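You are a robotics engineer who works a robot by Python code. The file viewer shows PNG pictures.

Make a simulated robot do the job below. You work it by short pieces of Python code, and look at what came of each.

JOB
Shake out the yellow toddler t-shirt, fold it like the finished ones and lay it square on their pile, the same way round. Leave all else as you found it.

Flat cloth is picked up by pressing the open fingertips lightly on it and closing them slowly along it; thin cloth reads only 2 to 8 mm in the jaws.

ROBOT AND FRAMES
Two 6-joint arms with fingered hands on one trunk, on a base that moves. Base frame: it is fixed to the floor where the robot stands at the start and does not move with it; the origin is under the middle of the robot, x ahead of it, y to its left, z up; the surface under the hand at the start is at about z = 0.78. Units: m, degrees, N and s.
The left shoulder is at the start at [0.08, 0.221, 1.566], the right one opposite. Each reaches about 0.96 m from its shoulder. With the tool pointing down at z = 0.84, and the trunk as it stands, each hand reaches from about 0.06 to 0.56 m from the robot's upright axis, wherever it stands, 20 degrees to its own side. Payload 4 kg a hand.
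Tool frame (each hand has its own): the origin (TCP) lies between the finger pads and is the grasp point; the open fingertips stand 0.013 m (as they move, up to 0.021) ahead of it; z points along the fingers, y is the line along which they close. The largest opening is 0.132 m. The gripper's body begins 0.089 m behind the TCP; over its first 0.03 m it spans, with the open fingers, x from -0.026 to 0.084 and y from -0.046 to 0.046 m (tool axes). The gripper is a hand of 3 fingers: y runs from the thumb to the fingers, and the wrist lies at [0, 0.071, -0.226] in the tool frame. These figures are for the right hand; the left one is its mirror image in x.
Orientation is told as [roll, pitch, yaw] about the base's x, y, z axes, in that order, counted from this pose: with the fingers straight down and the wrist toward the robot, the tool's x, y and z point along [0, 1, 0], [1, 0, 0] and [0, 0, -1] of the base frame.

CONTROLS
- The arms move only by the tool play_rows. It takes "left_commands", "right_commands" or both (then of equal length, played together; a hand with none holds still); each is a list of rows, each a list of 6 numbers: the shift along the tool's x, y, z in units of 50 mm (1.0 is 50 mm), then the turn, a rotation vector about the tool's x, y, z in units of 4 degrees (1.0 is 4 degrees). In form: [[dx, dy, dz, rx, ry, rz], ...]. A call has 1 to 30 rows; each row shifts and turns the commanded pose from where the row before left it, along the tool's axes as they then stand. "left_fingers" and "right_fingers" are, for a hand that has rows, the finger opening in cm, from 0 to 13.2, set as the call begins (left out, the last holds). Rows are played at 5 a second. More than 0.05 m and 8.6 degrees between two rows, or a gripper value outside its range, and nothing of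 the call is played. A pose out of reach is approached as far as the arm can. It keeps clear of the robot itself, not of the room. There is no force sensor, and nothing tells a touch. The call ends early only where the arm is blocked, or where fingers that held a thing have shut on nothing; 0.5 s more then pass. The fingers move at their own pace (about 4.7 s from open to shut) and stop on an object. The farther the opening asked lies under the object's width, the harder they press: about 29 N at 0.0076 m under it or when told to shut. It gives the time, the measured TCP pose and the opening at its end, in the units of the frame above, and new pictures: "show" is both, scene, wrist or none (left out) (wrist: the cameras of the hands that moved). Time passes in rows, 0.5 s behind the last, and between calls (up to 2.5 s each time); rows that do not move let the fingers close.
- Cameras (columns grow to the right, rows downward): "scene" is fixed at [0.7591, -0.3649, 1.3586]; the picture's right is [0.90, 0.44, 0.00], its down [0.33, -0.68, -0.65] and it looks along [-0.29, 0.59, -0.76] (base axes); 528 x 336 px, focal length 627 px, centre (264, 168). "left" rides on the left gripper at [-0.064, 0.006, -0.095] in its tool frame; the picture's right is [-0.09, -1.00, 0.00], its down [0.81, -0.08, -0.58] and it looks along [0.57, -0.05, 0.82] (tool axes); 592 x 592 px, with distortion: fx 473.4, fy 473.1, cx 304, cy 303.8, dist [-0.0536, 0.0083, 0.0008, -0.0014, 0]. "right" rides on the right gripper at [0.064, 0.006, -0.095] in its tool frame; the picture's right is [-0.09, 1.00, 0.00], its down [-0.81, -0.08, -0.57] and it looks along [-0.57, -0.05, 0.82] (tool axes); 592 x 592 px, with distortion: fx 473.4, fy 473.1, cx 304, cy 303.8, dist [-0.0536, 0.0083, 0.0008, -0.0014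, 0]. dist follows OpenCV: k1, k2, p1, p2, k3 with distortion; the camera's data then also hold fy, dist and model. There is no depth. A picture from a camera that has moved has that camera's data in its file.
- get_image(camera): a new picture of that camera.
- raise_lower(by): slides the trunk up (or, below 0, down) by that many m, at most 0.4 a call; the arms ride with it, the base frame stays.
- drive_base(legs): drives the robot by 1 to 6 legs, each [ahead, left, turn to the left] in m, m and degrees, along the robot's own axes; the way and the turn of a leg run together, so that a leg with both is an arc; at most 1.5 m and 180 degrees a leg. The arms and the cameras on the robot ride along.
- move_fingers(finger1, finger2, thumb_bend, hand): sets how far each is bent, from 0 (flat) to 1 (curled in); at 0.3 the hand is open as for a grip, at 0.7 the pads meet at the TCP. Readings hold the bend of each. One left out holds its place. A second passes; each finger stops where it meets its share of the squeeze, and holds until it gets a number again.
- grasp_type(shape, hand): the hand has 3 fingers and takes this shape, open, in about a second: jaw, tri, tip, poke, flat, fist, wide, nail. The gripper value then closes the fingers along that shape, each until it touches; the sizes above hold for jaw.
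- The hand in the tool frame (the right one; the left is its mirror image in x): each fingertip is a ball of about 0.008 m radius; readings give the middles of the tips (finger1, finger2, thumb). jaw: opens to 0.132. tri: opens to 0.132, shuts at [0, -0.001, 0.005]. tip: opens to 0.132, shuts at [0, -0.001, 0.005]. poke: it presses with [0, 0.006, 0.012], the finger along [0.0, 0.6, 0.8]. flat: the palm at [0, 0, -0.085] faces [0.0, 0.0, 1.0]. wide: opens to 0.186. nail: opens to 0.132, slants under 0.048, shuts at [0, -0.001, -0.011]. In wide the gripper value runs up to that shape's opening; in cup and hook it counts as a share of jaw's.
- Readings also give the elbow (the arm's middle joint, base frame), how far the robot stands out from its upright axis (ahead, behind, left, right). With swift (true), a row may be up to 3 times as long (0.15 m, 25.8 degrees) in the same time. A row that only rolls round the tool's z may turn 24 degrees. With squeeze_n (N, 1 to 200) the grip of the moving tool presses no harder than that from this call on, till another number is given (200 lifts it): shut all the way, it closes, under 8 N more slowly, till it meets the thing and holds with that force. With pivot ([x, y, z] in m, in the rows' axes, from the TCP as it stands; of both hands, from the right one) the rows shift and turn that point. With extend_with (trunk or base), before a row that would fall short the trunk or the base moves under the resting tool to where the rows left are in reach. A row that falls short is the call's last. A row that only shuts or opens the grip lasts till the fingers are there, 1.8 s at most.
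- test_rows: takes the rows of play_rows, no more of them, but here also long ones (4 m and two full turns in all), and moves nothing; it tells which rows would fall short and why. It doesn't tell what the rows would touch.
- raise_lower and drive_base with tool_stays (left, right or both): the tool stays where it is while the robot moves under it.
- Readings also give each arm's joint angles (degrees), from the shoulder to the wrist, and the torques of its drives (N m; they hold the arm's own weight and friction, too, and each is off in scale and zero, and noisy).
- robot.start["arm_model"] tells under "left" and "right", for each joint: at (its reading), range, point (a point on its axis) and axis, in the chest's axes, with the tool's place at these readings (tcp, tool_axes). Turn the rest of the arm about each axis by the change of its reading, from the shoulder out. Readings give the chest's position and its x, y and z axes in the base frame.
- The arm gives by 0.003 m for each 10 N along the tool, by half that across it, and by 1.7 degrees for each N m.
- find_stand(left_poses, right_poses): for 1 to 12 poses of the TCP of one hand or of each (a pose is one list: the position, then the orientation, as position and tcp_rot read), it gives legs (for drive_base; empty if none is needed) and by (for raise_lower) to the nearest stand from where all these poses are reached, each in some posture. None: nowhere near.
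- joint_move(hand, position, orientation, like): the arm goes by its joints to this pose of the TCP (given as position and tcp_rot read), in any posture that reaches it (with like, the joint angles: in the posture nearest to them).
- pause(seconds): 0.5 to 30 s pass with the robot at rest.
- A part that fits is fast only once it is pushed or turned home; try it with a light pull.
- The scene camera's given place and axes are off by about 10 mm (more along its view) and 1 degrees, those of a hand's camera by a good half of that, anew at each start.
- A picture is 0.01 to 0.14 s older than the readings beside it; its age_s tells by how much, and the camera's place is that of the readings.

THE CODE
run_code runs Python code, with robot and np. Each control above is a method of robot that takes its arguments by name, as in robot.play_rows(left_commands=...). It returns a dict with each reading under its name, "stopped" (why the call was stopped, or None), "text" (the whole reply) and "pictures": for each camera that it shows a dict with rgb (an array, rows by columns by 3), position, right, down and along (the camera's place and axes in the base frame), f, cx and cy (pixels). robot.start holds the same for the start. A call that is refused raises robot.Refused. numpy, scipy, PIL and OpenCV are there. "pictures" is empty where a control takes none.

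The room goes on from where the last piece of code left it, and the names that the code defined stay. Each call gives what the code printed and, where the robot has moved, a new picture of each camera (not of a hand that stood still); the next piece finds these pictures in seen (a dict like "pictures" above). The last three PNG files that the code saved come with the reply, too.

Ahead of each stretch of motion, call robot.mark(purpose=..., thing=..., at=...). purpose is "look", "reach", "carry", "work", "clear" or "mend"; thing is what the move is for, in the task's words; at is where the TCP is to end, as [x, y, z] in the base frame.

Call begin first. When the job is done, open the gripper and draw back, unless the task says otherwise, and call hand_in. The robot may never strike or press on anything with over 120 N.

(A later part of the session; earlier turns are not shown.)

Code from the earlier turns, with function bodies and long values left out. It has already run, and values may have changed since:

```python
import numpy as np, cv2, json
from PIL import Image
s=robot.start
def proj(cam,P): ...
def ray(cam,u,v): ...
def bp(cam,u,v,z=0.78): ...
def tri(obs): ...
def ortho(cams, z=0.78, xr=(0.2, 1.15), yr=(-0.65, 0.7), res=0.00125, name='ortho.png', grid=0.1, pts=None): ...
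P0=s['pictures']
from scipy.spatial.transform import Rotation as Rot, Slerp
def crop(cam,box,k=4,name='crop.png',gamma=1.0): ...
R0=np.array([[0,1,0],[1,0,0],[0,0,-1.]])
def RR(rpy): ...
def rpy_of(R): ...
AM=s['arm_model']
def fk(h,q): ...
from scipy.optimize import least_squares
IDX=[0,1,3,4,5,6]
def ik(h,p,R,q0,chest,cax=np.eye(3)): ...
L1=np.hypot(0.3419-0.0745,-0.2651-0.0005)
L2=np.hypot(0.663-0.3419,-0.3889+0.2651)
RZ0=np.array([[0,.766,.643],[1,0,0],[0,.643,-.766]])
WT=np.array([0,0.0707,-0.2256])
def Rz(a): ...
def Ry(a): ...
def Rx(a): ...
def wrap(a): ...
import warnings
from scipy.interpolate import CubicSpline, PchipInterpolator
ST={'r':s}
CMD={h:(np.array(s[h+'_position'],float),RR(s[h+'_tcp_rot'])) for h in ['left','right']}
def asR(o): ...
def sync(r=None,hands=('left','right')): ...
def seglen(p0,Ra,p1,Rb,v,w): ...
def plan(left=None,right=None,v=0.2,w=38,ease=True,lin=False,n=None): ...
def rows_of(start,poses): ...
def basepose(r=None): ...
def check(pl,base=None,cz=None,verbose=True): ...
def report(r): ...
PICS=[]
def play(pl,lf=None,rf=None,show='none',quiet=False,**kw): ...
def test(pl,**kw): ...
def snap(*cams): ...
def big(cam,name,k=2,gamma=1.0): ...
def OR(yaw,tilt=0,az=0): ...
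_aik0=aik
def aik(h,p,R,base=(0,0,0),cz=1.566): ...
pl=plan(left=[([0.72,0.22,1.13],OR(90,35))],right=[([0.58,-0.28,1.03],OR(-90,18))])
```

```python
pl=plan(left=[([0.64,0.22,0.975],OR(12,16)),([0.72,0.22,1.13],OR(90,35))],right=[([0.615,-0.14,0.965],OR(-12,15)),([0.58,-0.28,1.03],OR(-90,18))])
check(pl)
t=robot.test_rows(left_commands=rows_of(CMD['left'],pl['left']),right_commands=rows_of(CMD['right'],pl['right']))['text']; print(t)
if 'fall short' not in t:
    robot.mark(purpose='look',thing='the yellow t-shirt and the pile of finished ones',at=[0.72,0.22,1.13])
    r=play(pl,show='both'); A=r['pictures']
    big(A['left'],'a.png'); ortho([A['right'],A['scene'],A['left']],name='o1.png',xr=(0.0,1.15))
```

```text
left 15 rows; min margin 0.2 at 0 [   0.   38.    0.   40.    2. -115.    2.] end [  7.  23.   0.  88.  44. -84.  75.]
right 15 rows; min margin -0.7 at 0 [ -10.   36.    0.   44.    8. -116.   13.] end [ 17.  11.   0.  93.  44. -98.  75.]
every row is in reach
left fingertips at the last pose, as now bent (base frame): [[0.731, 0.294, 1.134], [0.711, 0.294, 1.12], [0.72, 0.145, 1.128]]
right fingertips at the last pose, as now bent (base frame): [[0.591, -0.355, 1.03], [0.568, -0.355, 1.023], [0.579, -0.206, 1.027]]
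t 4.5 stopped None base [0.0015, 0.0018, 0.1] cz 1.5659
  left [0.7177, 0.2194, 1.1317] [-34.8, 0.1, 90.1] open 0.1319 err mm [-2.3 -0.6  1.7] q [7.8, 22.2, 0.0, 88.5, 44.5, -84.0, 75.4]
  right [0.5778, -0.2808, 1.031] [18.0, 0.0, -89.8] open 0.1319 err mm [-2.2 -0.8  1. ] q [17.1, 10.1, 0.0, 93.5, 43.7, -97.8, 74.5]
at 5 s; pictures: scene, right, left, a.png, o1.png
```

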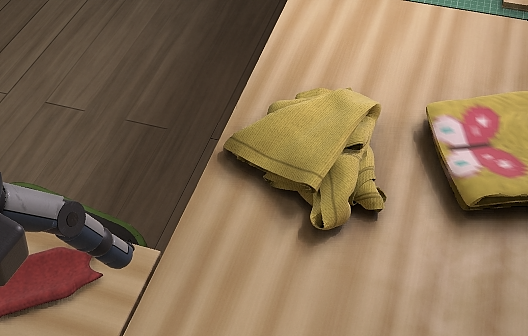

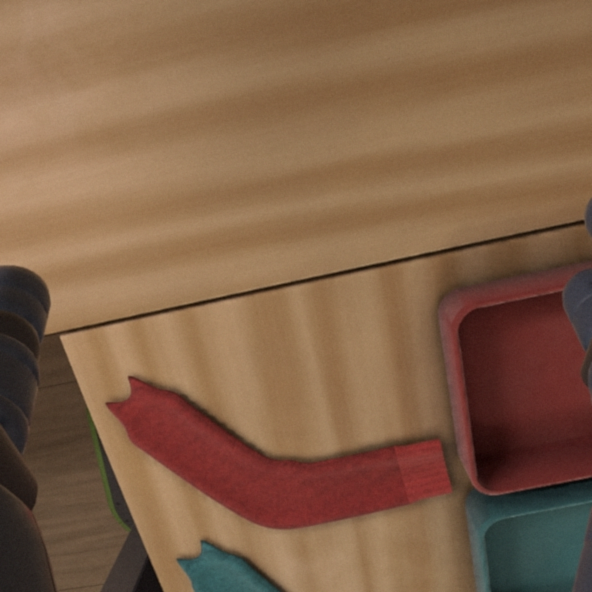

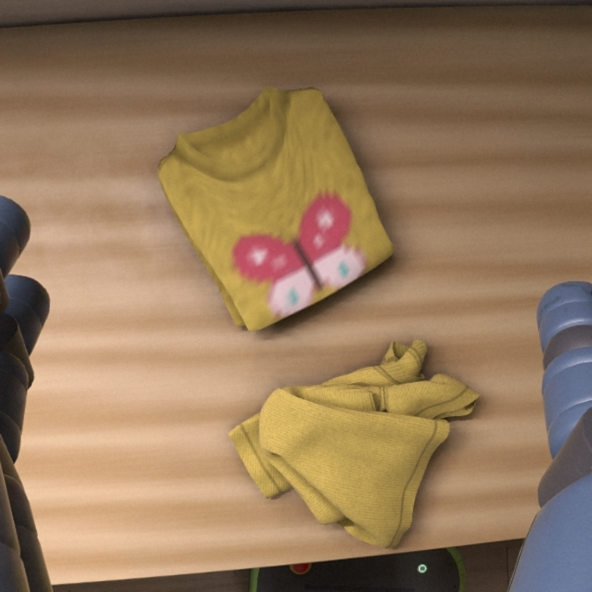

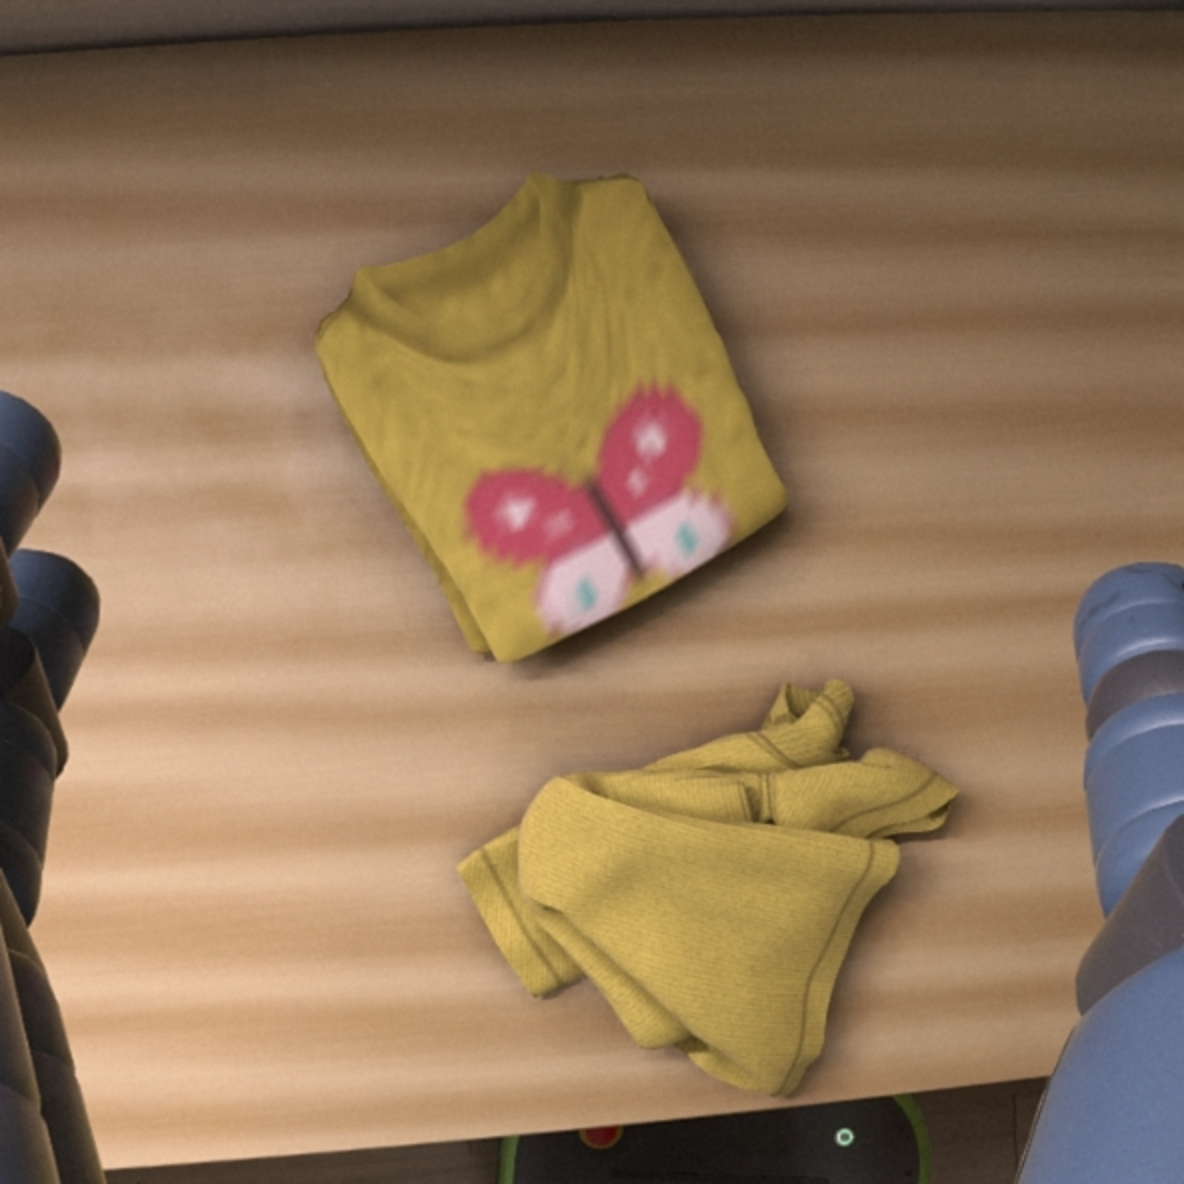

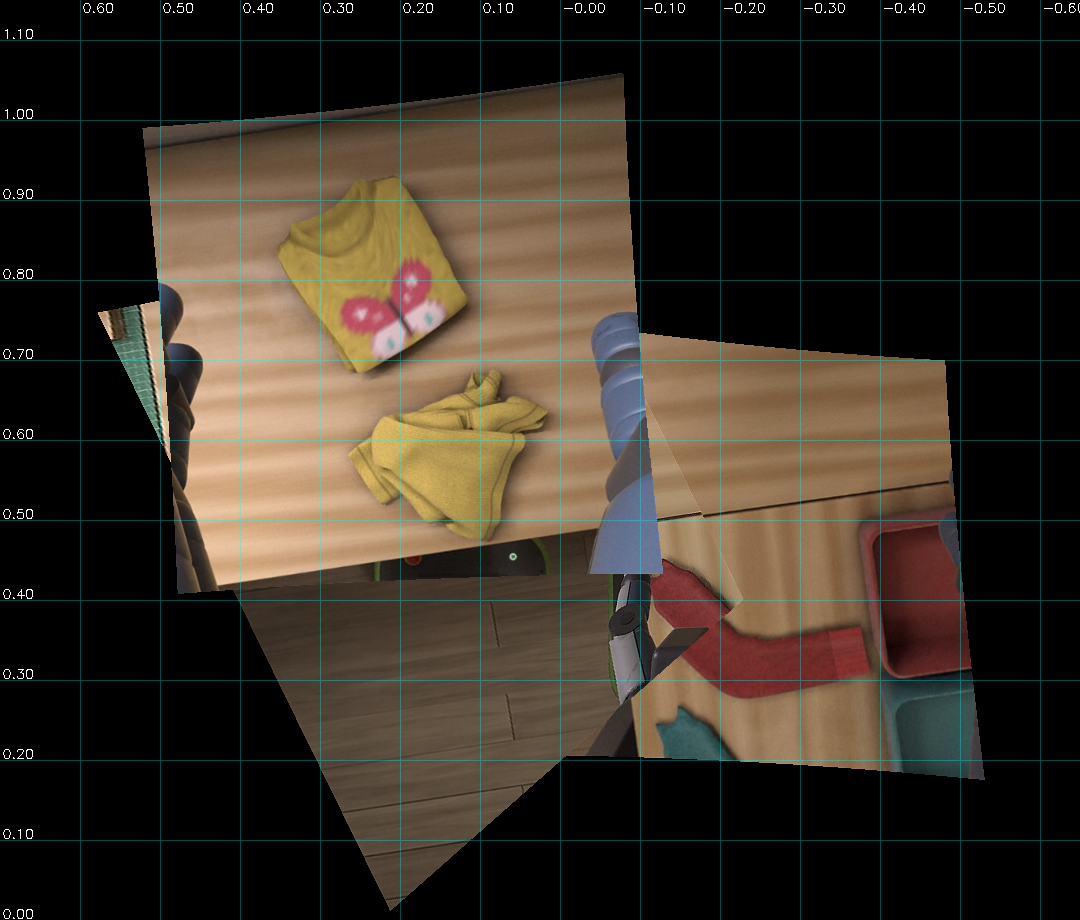

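```python
crop(A['left'],(215,325,495,565),4,'c1.png')
crop(A['scene'],(210,75,400,240),6,'c2.png')
crop(A['right'],(30,330,250,592),4,'c3.png',gamma=0.6)
print('pile corners')
print(tri([(A['left'],251,330),(P0['left'],127,180)]))
print(tri([(A['left'],251,330),(A['scene'],427,107)]))
print(tri([(A['left'],394,251),(A['scene'],468,206)]))
print('sleeve corners')
print(tri([(A['left'],229,434),(P0['left'],327,203)]))
print(tri([(A['left'],268,498),(P0['left'],451,140)]))
print('side table corner',tri([(A['right'],61,334),(P0['right'],97,39)]))
print('sock',tri([(A['right'],130,376),(P0['right'],55,155)]))
print('hem corner',tri([(A['left'],449,424),(A['scene'],317,190)]))
print('hem corner2',tri([(A['left'],392,547),(A['scene'],224,146)]))
```

```text
pile corners
(array([0.68671545, 0.24938854, 0.8142682 ]), [array([-0.8,  0.6]), array([-1.3, -1.5])])
(array([0.68851659, 0.24946641, 0.80120307]), [array([ 0.1, -2.2]), array([-1.5, -0.5])])
(array([0.77478489, 0.11906086, 0.79612754]), [array([ 0.1, -2.7]), array([-2.3, -0.5])])
sleeve corners
(array([0.58363244, 0.26371378, 0.78921935]), [array([-0.3,  0.5]), array([-0.7, -0.5])])
(array([0.52340088, 0.22157926, 0.79040503]), [array([-0.3,  0.9]), array([-1.5, -0.8])])
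side table corner (array([ 0.48716716, -0.0614732 ,  0.78001535]), [array([-0.1,  1. ]), array([ 2. , -0.1])])
sock (array([ 0.44630724, -0.11476042,  0.7834376 ]), [array([-0.2,  1.3]), array([ 2.1, -0.2])])
hem corner (array([0.61554548, 0.05646832, 0.80950947]), [array([-0., -4.]), array([-2.8, -1.5])])
hem corner2 (array([0.47787089, 0.09255508, 0.78052603]), [array([ 0. , -1.8]), array([-1. , -0.8])])
at 5 s; pictures: c1.png, c2.png, c3.png
```

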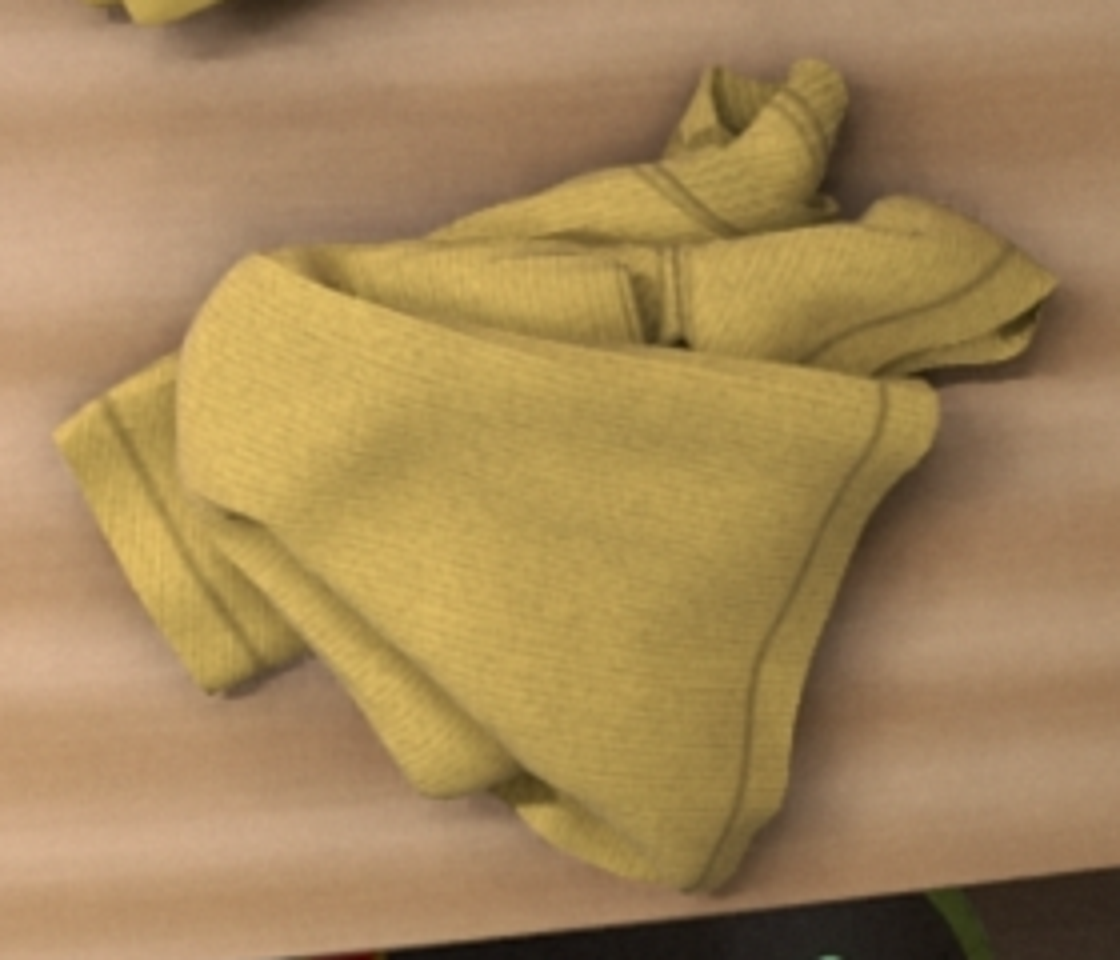

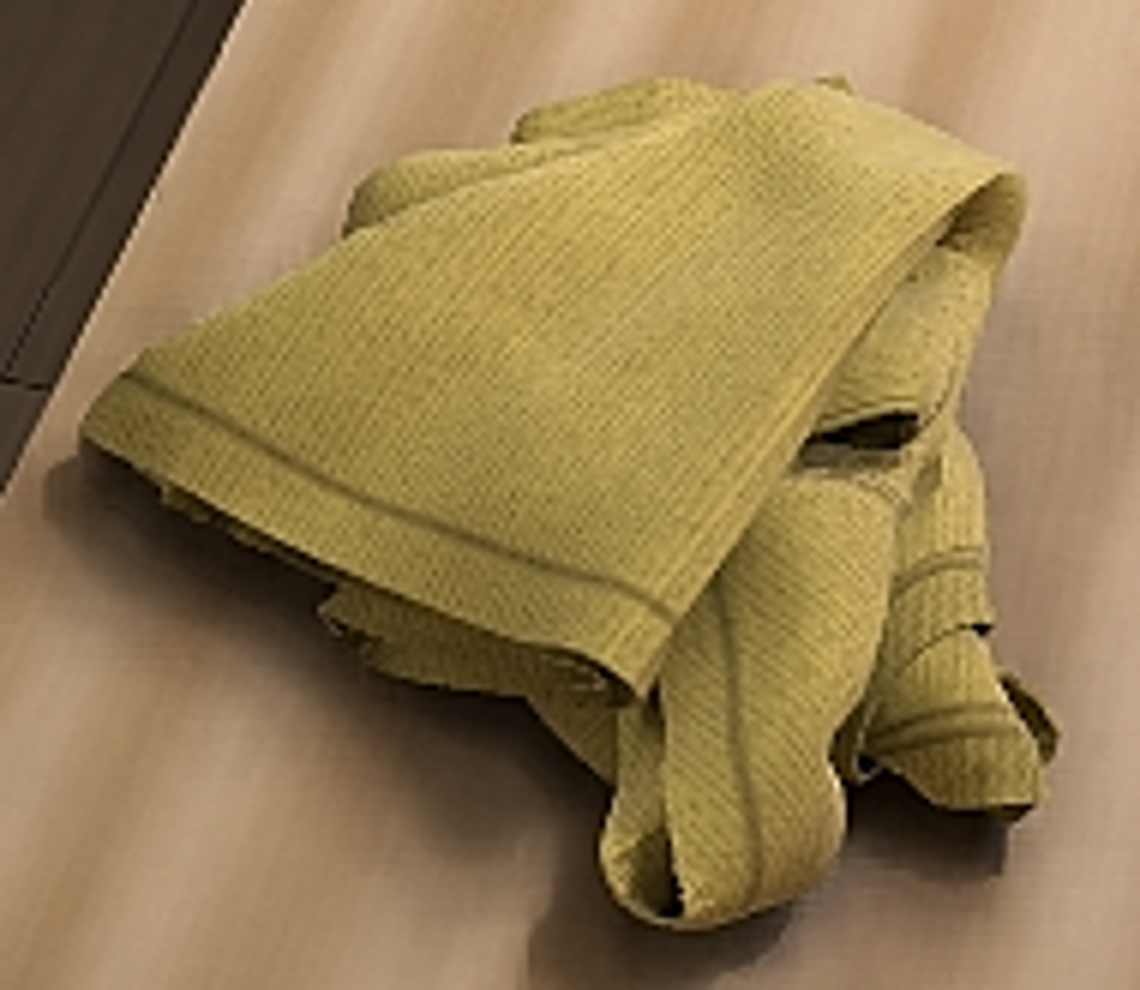

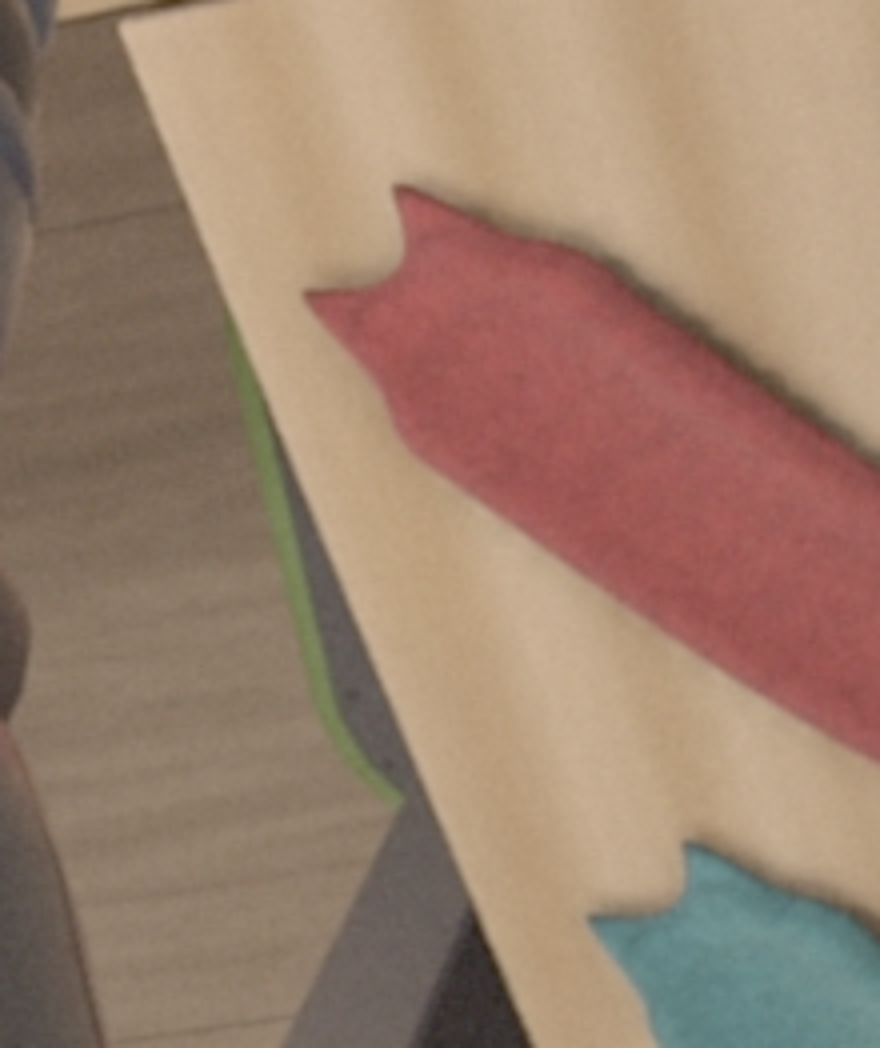

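```python
def OP(yaw,lean=0):
    "closing line level at heading yaw; lean>0 tips the fingers toward heading yaw+90"
    return Rz(yaw)@Rx(lean)@R0
print(OP(0,20)[:,2], OP(90,-20)[:,2])
for cz in [1.45,1.38,1.30]:
    print('cz',cz)
    for yaw in [35,50,65,90,125]:
        print(' L yaw',yaw,[(l,round(aik('left',[0.548,0.235,0.79],OP(yaw,l),cz=cz)[0][1])) for l in [0,-10,-20,-30]])
    for yaw in [0,-20,-90,-110,-135,-150,-165]:
        print(' R yaw',yaw,[(l,round(aik('right',[0.63,0.04,0.79],OP(yaw,l),cz=cz)[0][1])) for l in [-30,-15,0,15,30]])
def tips(r,h):
    R=RR(r[h+'_tcp_rot']); return np.array(r[h+'_position'])+np.array(r[h+'_fingertips'])@R.T
im=np.array(Image.fromarray(P0['scene']['rgb']).resize((1584,1008),Image.BICUBIC))
for h in ['left','right']:
    for p in tips(s,h):
        u=proj(P0['scene'],p); print(h,p.round(3),u.round(1))
        cv2.circle(im,(int(u[0]*3+1),int(u[1]*3+1)),int(3*627*0.008/np.linalg.norm(p-P0['scene']['position'])),(255,0,0),1)
Image.fromarray(im).save('c1.png')
ims=[]
for h in ['left','right']:
    im=A[h]['rgb'].copy()
    for p in tips(ST['r'],h):
        u=proj(A[h],p); z=(p-A[h]['position'])@A[h]['along']
        cv2.circle(im,(int(u[0]),int(u[1])),int(473*0.008/z),(255,0,0),1)
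    ims.append(im)
Image.fromarray(np.hstack(ims)).save('c2.png')
```

```text
[ 0.          0.34202014 -0.93969262] [ 3.42020143e-01 -7.59437276e-17 -9.39692621e-01]
cz 1.45
 L yaw 35 [(0, 3), (-10, 4), (-20, 5), (-30, 6)]
 L yaw 50 [(0, 7), (-10, 8), (-20, 11), (-30, 13)]
 L yaw 65 [(0, 12), (-10, 15), (-20, 19), (-30, 23)]
 L yaw 90 [(0, 24), (-10, 30), (-20, 36), (-30, 43)]
 L yaw 125 [(0, 45), (-10, 53), (-20, 61), (-30, 59)]
 R yaw 0 [(-30, -15), (-15, -11), (0, -9), (15, -8), (30, -8)]
 R yaw -20 [(-30, -16), (-15, -11), (0, -8), (15, -5), (30, -4)]
 R yaw -90 [(-30, -12), (-15, -6), (0, -1), (15, 46), (30, 56)]
 R yaw -110 [(-30, -9), (-15, -4), (0, 33), (15, 50), (30, 55)]
 R yaw -135 [(-30, -4), (-15, 23), (0, 27), (15, 13), (30, -8)]
 R yaw -150 [(-30, -1), (-15, 17), (0, 1), (15, 1), (30, 22)]
 R yaw -165 [(-30, 11), (-15, -6), (0, 11), (15, 27), (30, -2)]
cz 1.38
 L yaw 35 [(0, -10), (-10, -8), (-20, -6), (-30, -4)]
 L yaw 50 [(0, -5), (-10, -2), (-20, 1), (-30, 4)]
 L yaw 65 [(0, 2), (-10, 5), (-20, 10), (-30, 14)]
 L yaw 90 [(0, 15), (-10, 20), (-20, 28), (-30, 35)]
 L yaw 125 [(0, 35), (-10, 43), (-20, 48), (-30, 46)]
 R yaw 0 [(-30, -11), (-15, -8), (0, -5), (15, -4), (30, -4)]
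 R yaw -20 [(-30, -13), (-15, -8), (0, -4), (15, -1), (30, 18)]
 R yaw -90 [(-30, -8), (-15, -3), (0, 42), (15, 50), (30, 63)]
 R yaw -110 [(-30, -5), (-15, 31), (0, 51), (15, 51), (30, 49)]
 R yaw -135 [(-30, 29), (-15, 26), (0, 20), (15, 13), (30, 3)]
 R yaw -150 [(-30, 16), (-15, 7), (0, -1), (15, -6), (30, 4)]
 R yaw -165 [(-30, -4), (-15, -1), (0, 7), (15, 15), (30, 23)]
cz 1.3
 L yaw 35 [(0, -22), (-10, -20), (-20, -17), (-30, -14)]
 L yaw 50 [(0, -16), (-10, -13), (-20, -9), (-30, -5)]
 L yaw 65 [(0, -9), (-10, -4), (-20, 1), (-30, 6)]
 L yaw 90 [(0, 5), (-10, 11), (-20, 18), (-30, 26)]
 L yaw 125 [(0, 25), (-10, 32), (-20, 36), (-30, 33)]
 R yaw 0 [(-30, -8), (-15, -4), (0, -2), (15, 0), (30, 0)]
 R yaw -20 [(-30, -9), (-15, -5), (0, 6), (15, 2), (30, 4)]
 R yaw -90 [(-30, -5), (-15, 28), (0, 31), (15, 39), (30, 51)]
 R yaw -110 [(-30, -1), (-15, 36), (0, 40), (15, 45), (30, 46)]
 R yaw -135 [(-30, 21), (-15, 18), (0, 16), (15, 14), (30, 9)]
 R yaw -150 [(-30, 5), (-15, 1), (0, -2), (15, -6), (30, -6)]
 R yaw -165 [(-30, -3), (-15, 2), (0, 5), (15, 7), (30, 11)]
left [0.674 0.209 0.941] [427.1  31.5]
left [0.674 0.234 0.942] [433.4  18.6]
left [0.526 0.221 0.944] [305.5 -10.7]
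right [ 0.659 -0.098  0.942] [298.  238.7]
right [ 0.658 -0.123  0.942] [284.3 262.3]
right [ 0.509 -0.111  0.943] [132.  184.9]
at 5 s; pictures: c1.png, c2.png
```

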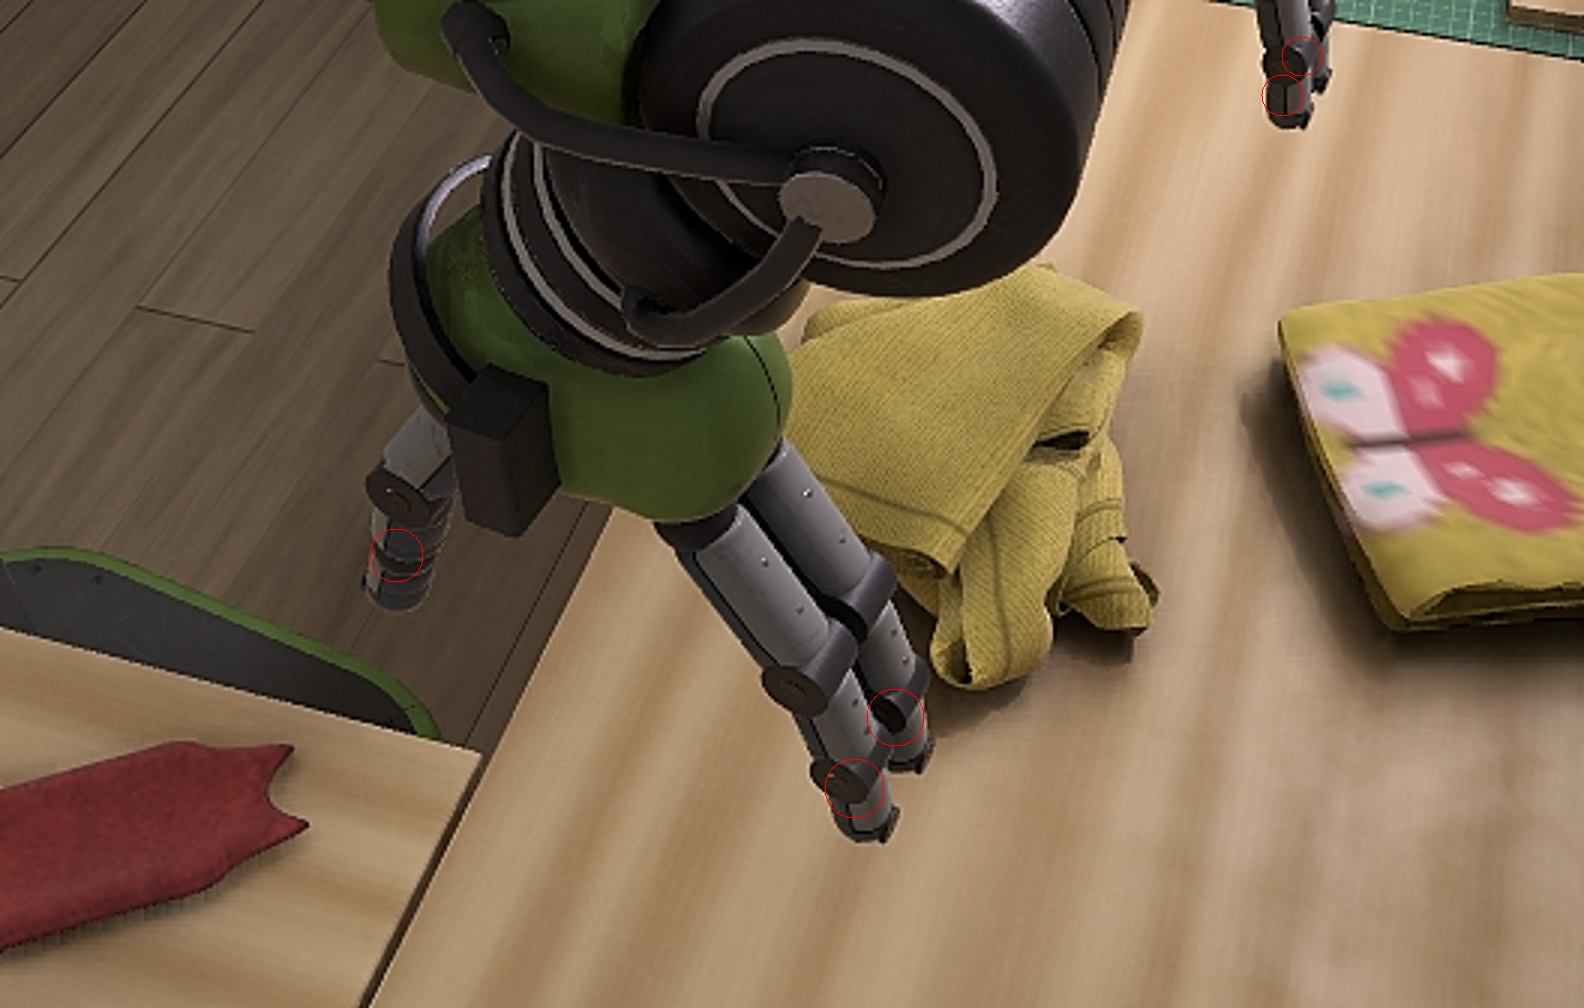

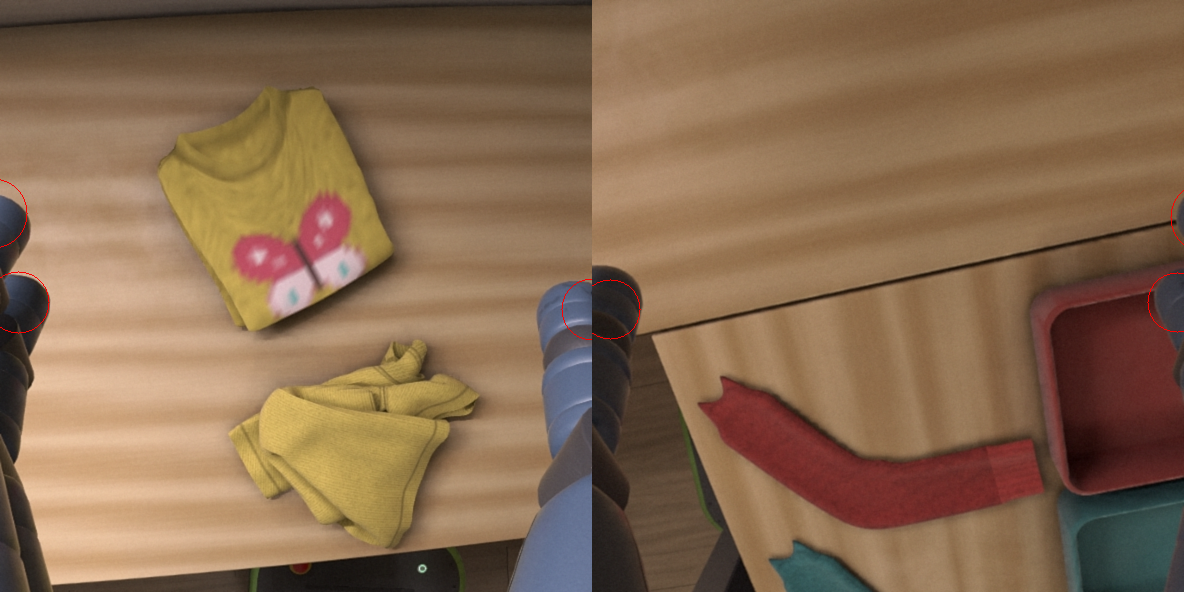

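```python
CAL={k:np.zeros(6) for k in ['scene','left','right']}
def fix(cam,name,cal=None):
    d=(cal or CAL)[name]; C=np.stack([cam['right'],cam['down'],cam['along']],1)
    C2=C@Rot.from_rotvec(d[3:]).as_matrix()
    o=dict(cam); o['position']=cam['position']+C@d[:3]; o['right'],o['down'],o['along']=C2.T
    return o
def F(pics): return {k:fix(v,k) for k,v in pics.items()}
OBS=[ # (list of (pics,name,u,v), z prior or None)
 ([(P0,'right',97,39),(A,'right',61,334.5),(A,'scene',160,250.5)],'table'),
 ([(P0,'right',56,155),(A,'right',130,376),(A,'scene',97.5,248)],None),
 ([(A,'right',106,403),(A,'scene',102.5,274.5)],None),
 ([(A,'left',251,330),(P0,'left',127,180),(A,'scene',426.5,106)],None),
 ([(A,'left',394,251),(A,'scene',469,206)],None),
 ([(A,'left',293,298),(P0,'left',42,98),(A,'scene',446,129.5)],None),
 ([(A,'left',343,270),(A,'scene',460.5,163)],None),
 ([(A,'left',258,256),(A,'scene',482,121)],None),
 ([(A,'left',325,219),(A,'scene',503,164)],None),
 ([(A,'left',228.5,434),(P0,'left',327,203.5),(A,'scene',350,87.5)],None),
 ([(A,'left',268,498),(P0,'left',451.5,140)],None),
]
KN=[(P0,'scene',tips(s,'left')[0],429,35.5,2.5),(P0,'scene',tips(s,'right')[0],302,248,2.5),(P0,'scene',tips(s,'right')[1],289,271,2.5),(P0,'scene',tips(s,'right')[2],132,193.5,2.5)]
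def BA(OBS,KN):
    X0=[tri([(p[n],u,v) for p,n,u,v in o])[0] for o,_ in OBS]
    def f(x):
        cal={k:x[6*i:6*i+6] for i,k in enumerate(['scene','left','right'])}; zt=x[18]; X=x[19:].reshape(-1,3); r=[]
        r+=list(cal['scene']/np.array([.008,.008,.015,.017,.017,.017]))
        for k in ['left','right']: r+=list(cal[k]/np.array([.003,.003,.003,.01,.01,.01]))
        r.append((zt-0.78)/0.005)
        for (o,zp),P in zip(OBS,X):
            for p,n,u,v in o: r+=list((proj(fix(p[n],n,cal),P)-[u,v])/1.0)
            if zp=='table': r.append((P[2]-zt)/0.001)
        for p,n,P,u,v,sg in KN: r+=list((proj(fix(p[n],n,cal),P)-[u,v])/sg)
        return np.array(r)
    sol=least_squares(f,np.r_[np.zeros(18),0.78,np.ravel(X0)],x_scale=0.01,loss='soft_l1')
    x=sol.x
    for i,k in enumerate(['scene','left','right']): CAL[k]=x[6*i:6*i+6]; print(k,(CAL[k][:3]*1000).round(1),np.degrees(CAL[k][3:]).round(2))
    print('table z',x[18],'rms',np.sqrt(np.mean(sol.fun**2))); return x[19:].reshape(-1,3)
print(BA(OBS,KN).round(4))
a=F(A)
print('loop tip',tri([(a['left'],479,397),(a['scene'],322,228)]))
print('hem corner',tri([(a['left'],448,421),(a['scene'],316.5,192)]))
print('hem stitch at edge',tri([(a['left'],436,420),(a['scene'],323,177)]))
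print('seam',tri([(a['left'],384,398),(a['scene'],358,158)]))
print('collar',tri([(a['left'],420,341),(a['scene'],380,211)]))
print('fold top',tri([(a['left'],280,389),(a['scene'],379,104)]))
```

```text
scene [-20.6  -2.   15.3] [ 0.28  1.81 -0.88]
left [-1.4 -1.  -0.5] [ 0.05  0.12 -0.71]
right [-11.1 -26.7  -1.3] [-4.23  0.96 -0.11]
table z 0.7807270144687372 rms 2.3396128785162573
[[ 0.4848 -0.0568  0.7808]
 [ 0.4441 -0.1087  0.7844]
 [ 0.6056 -0.2507  1.0863]
 [ 0.688   0.2498  0.814 ]
 [ 0.7738  0.1225  0.8063]
 [ 0.7207  0.2129  0.8193]
 [ 0.75    0.1706  0.8171]
 [ 0.7558  0.2485  0.8191]
 [ 0.7945  0.1912  0.8177]
 [ 0.5849  0.2625  0.7902]
 [ 0.5246  0.2197  0.79  ]]
loop tip (array([0.6403181 , 0.02447429, 0.80151194]), [array([0., 1.]), array([0.8, 0.4])])
hem corner (array([0.61824203, 0.05800468, 0.81373774]), [array([0. , 0.4]), array([0.3, 0.2])])
hem stitch at edge (array([0.61962281, 0.07311898, 0.82337548]), [array([0. , 1.4]), array([1.1, 0.6])])
seam (array([0.63953183, 0.1224568 , 0.81879325]), [array([ 0.2, -3.1]), array([-2.1, -1.1])])
collar (array([0.68836991, 0.08445946, 0.78948602]), [array([-0. ,  1.6]), array([1.4, 0.6])])
fold top (array([0.63630841, 0.21803404, 0.81956229]), [array([-0.1,  1.5]), array([1. , 0.5])])
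at 5 s; pictures: none, as the robot has not moved
```

```python
OBS[1]=([(P0,'right',56,155),(A,'right',130,376),(A,'scene',102.5,274.5)],None)
OBS[2]=([(A,'right',106,403),(A,'scene',97.5,248)],None)
for k in CAL: CAL[k]=np.zeros(6)
print(BA(OBS,KN).round(4))
a=F(A)
print('loop tip',tri([(a['left'],479,397),(a['scene'],322,228)]))
print('hem corner',tri([(a['left'],448,421),(a['scene'],316.5,192)]))
print('hem stitch at edge',tri([(a['left'],436,420),(a['scene'],323,177)]))
print('seam',tri([(a['left'],384,398),(a['scene'],358,158)]))
print('collar',tri([(a['left'],420,341),(a['scene'],380,211)]))
print('fold top',tri([(a['left'],280,389),(a['scene'],379,104)]))
ortho([a['left']],z=0.80,xr=(0.44,0.74),yr=(-0.03,0.33),res=0.0004,grid=0.02,name='o1.png');
```

```text
scene [-5.7 -1.2 10.4] [0.57 0.43 0.57]
left [ 0.  -2.8 -0.9] [-0.35  0.04 -0.16]
right [-0.5  0.6  1.9] [ 0.03  0.24 -0.29]
table z 0.7792293077377616 rms 0.42688519733143204
[[ 0.4858 -0.0635  0.7792]
 [ 0.4461 -0.117   0.7826]
 [ 0.4239 -0.0927  0.7857]
 [ 0.6871  0.2495  0.8114]
 [ 0.7722  0.1203  0.8029]
 [ 0.7198  0.212   0.8163]
 [ 0.7488  0.1688  0.8137]
 [ 0.7553  0.2474  0.8143]
 [ 0.7939  0.1891  0.813 ]
 [ 0.5832  0.263   0.7893]
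 [ 0.5221  0.2206  0.7885]]
loop tip (array([0.63748298, 0.0240177 , 0.80163229]), [array([0.1, 0.6]), array([0.6, 0.3])])
hem corner (array([0.61583827, 0.05791877, 0.81427422]), [array([0., 0.]), array([0.1, 0. ])])
hem stitch at edge (array([0.61755574, 0.07303857, 0.82400445]), [array([0.1, 1. ]), array([0.7, 0.4])])
seam (array([0.63768068, 0.12209525, 0.81842133]), [array([ 0.1, -3.4]), array([-2.4, -1.2])])
collar (array([0.68583918, 0.08324166, 0.78824541]), [array([0. , 1.5]), array([1.3, 0.5])])
fold top (array([0.63506404, 0.21783625, 0.81862083]), [array([-0. ,  1.4]), array([1. , 0.4])])
at 5 s; pictures: o1.png
```

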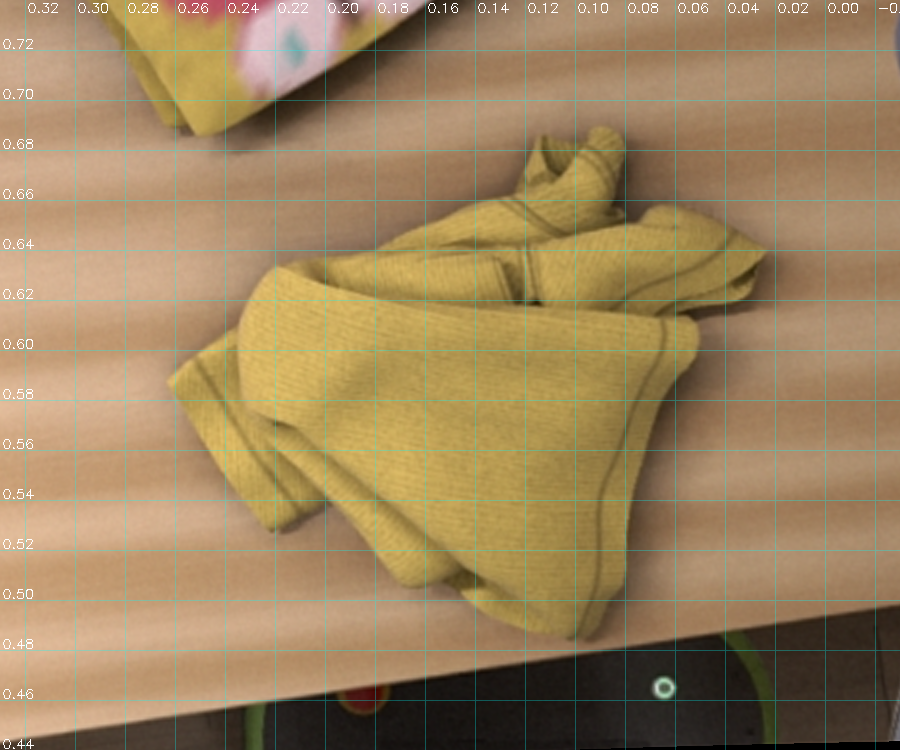

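```python
for cz in [1.47,1.455,1.44]:
    print('cz',cz)
    for yaw,l in [(38,-12),(42,-12),(46,-12)]:
        print(' L',yaw,l,[round(aik('left',[0.556,0.236,z],OP(yaw,l),cz=cz)[0][1]) for z in (0.795,0.85,0.9)])
    for yaw,l in [(-135,0),(-135,8),(-128,8)]:
        print(' R',yaw,l,[round(aik('right',[0.634,0.038,z],OP(yaw,l),cz=cz)[0][1]) for z in (0.795,0.85,0.9)])
for t in [20,35,50]:
    print(t,[ (round(aik('left',[0.62,0.15,z],OR(90,t),cz=1.455)[0][1]),round(aik('right',[0.62,-0.22,z],OR(-90,t),cz=1.455)[0][1])) for z in (0.9,1.0,1.1,1.25)])
```

```text
cz 1.47
 L 38 -12 [8, -1, -9]
 L 42 -12 [10, 0, -7]
 L 46 -12 [11, 1, -6]
 R -135 0 [31, 23, 19]
 R -135 8 [22, 19, 17]
 R -128 8 [36, 30, 26]
cz 1.455
 L 38 -12 [6, -4, -11]
 L 42 -12 [7, -2, -10]
 L 46 -12 [8, -1, -8]
 R -135 0 [28, 22, 19]
 R -135 8 [21, 18, 16]
 R -128 8 [33, 29, 26]
cz 1.44
 L 38 -12 [3, -6, -13]
 L 42 -12 [4, -5, -12]
 L 46 -12 [5, -3, -10]
 R -135 0 [26, 21, 18]
 R -135 8 [20, 17, 16]
 R -128 8 [32, 28, 25]
20 [(33, 28), (21, 16), (10, 5), (-5, -8)]
35 [(46, 39), (34, 28), (21, 17), (4, 1)]
50 [(54, 52), (38, 39), (26, 27), (17, 13)]
at 5 s; pictures: none, as the robot has not moved
```

```python
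def trunk(by,stay=None):
    c0=ST['r']['chest position'][2]
    r=robot.raise_lower(by=by,**({'tool_stays':stay} if stay else {}))
    dz=r['chest position'][2]-c0
    for h in CMD:
        if stay not in (h,'both'): CMD[h]=(CMD[h][0]+[0,0,dz],CMD[h][1])
    report(r); return r
robot.mark(purpose='reach',thing='the two sleeves of the yellow t-shirt',at=[0.556,0.236,0.80])
trunk(-0.096)
pl=plan(left=[([0.556,0.240,0.875],Ry(-14)@OP(44,-10))],right=[([0.632,0.032,0.875],OP(-135,3))])
if check(pl)>1:
    r=play(pl,lf=10,rf=7,show='both'); B=r['pictures']
    print(r['left_fingertips'],r['right_fingertips'])
```

```text
t 6.4 stopped None base [0.0015, 0.0018, 0.1] cz 1.4701
  left [0.7176, 0.2195, 1.0361] [-34.9, 0.1, 90.1] open 0.1319 err mm [-2.4 -0.5  1.9] q [7.8, 22.2, 0.0, 88.5, 44.5, -84.0, 75.3]
  right [0.578, -0.2811, 0.9358] [18.1, 0.0, -89.8] open 0.1319 err mm [-2.  -1.1  1.6] q [17.1, 10.2, 0.0, 93.5, 43.7, -97.8, 74.5]
left 10 rows; min margin 4.5 at 9 [  12.   11.    0.   84.   32. -111.   31.] end [  12.   11.    0.   84.   32. -111.   31.]
right 10 rows; min margin 20.2 at 0 [ 15.  10.   0.  93.  43. -95.  79.] end [-23.  25.   0.  64.  15. -52. 152.]
t 9.5 stopped None base [0.0015, 0.0018, 0.1] cz 1.47
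  left [0.5533, 0.2408, 0.8759] [-19.7, -9.9, 44.8] open 0.1003 err mm [-2.7  0.8  0.9] q [12.4, 10.7, 0.0, 84.0, 31.7, -110.8, 31.0]
  right [0.6301, 0.032, 0.8764] [3.0, 0.0, -135.2] open 0.069 err mm [-1.9  0.   1.4] q [-23.3, 24.6, 0.0, 64.9, 14.7, -51.5, 152.1]
[[-0.0125, 0.0577, 0.0051], [0.0126, 0.0583, 0.0061], [0.0004, -0.0594, 0.0039]] [[0.0114, 0.0435, 0.0051], [-0.012, 0.0421, 0.0045], [0.0003, -0.0428, 0.0044]]
at 10 s; pictures: scene, right, left
```

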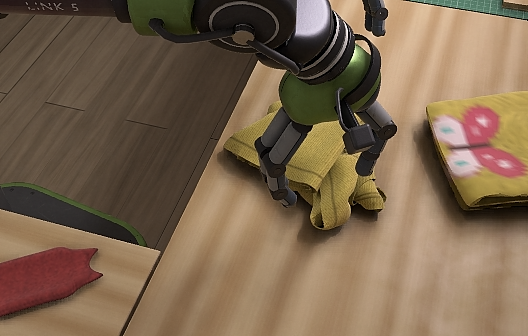

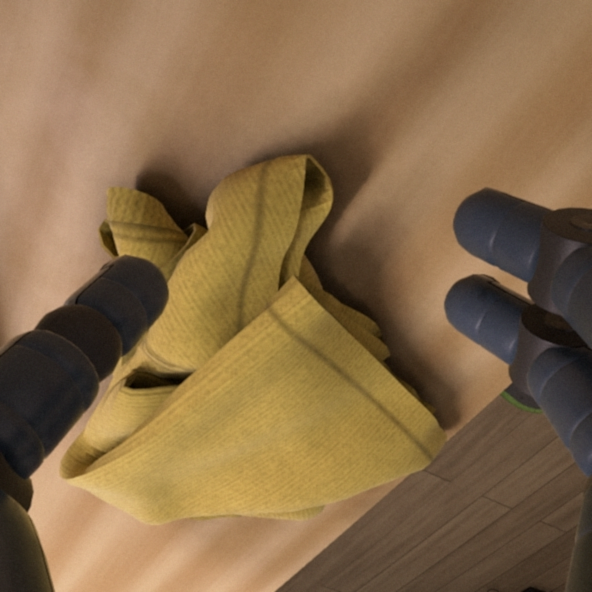

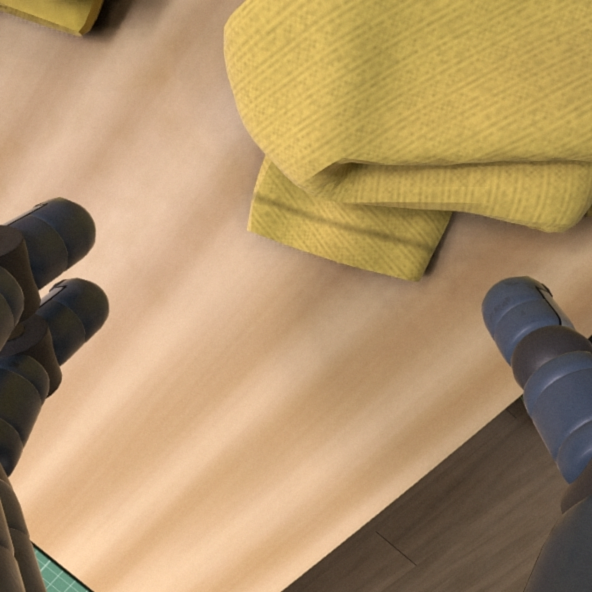

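```python
sync()
b=F(B)
def tippts(h,p,R,o):
    y=o/2+0.008
    return np.array(p)+np.array([[0.012,y,0.005],[-0.012,y,0.005],[0,-y,0.0045]])@R.T
def overlay(cam,grasps,name,k=2,box=None):
    im=np.array(Image.fromarray(cam['rgb']).resize((cam['rgb'].shape[1]*k,cam['rgb'].shape[0]*k),Image.BICUBIC))
    for h,p,R,o in grasps:
        t0=tippts(h,p,R,o); t1=tippts(h,p,R,0.004)
        for a_,b_ in zip(t0,t1):
            u0=proj(cam,a_)*k+k/2; u1=proj(cam,b_)*k+k/2
            if not np.isfinite(u0).all() or not np.isfinite(u1).all(): continue
            rad=int(k*cam['f']*0.009/((a_-cam['position'])@cam['along']))
            cv2.circle(im,tuple(int(x) for x in u0),rad,(255,0,0),1); cv2.circle(im,tuple(int(x) for x in u1),rad,(0,0,255),1)
            cv2.line(im,tuple(int(x) for x in u0),tuple(int(x) for x in u1),(255,0,0),1)
    if box: im=im[box[1]*k:box[3]*k,box[0]*k:box[2]*k]
    Image.fromarray(im).save(name)
print(tri([(b['left'],248,231),(a['left'],228.5,434)]),tri([(b['left'],421,280),(a['left'],268,498)]))
print(tri([(b['right'],294,277),(a['left'],448,421),(a['scene'],316.5,192)]),tri([(b['right'],307,155),(a['left'],479,397)]))
GL=('left',[0.558,0.2355,0.7955],OP(39,-10),0.10); GR=('right',[0.633,0.041,0.795],OP(-135,3),0.07)
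overlay(b['left'],[GL],'c1.png',3,(150,60,560,360)); overlay(b['right'],[GR],'c2.png',3,(60,100,460,420)); overlay(a['left'],[GL,GR],'c3.png',4,(200,320,520,560))
print(ST['r']['left_joint torques'],ST['r']['right_joint torques'])
```

```text
(array([0.58280518, 0.26401428, 0.78786817]), [array([ 0.5, -1.1]), array([-0.5,  0.3])]) (array([0.51888046, 0.22060079, 0.7799724 ]), [array([ 0.3, -0.4]), array([-0.2,  0.1])])
(array([0.61530895, 0.05778658, 0.8144648 ]), [array([-2.5, -1.6]), array([0.2, 0.6]), array([-0.4, -0.2])]) (array([0.6373845 , 0.02229292, 0.79769383]), [array([-0. , -0.1]), array([0.1, 0. ])])
[-2.09, 17.85, 0.86, 7.17, 0.23, 0.07, -0.09] [0.22, 17.52, -0.95, 8.12, 0.0, 0.31, -0.16]
at 10 s; pictures: c1.png, c2.png, c3.png
```

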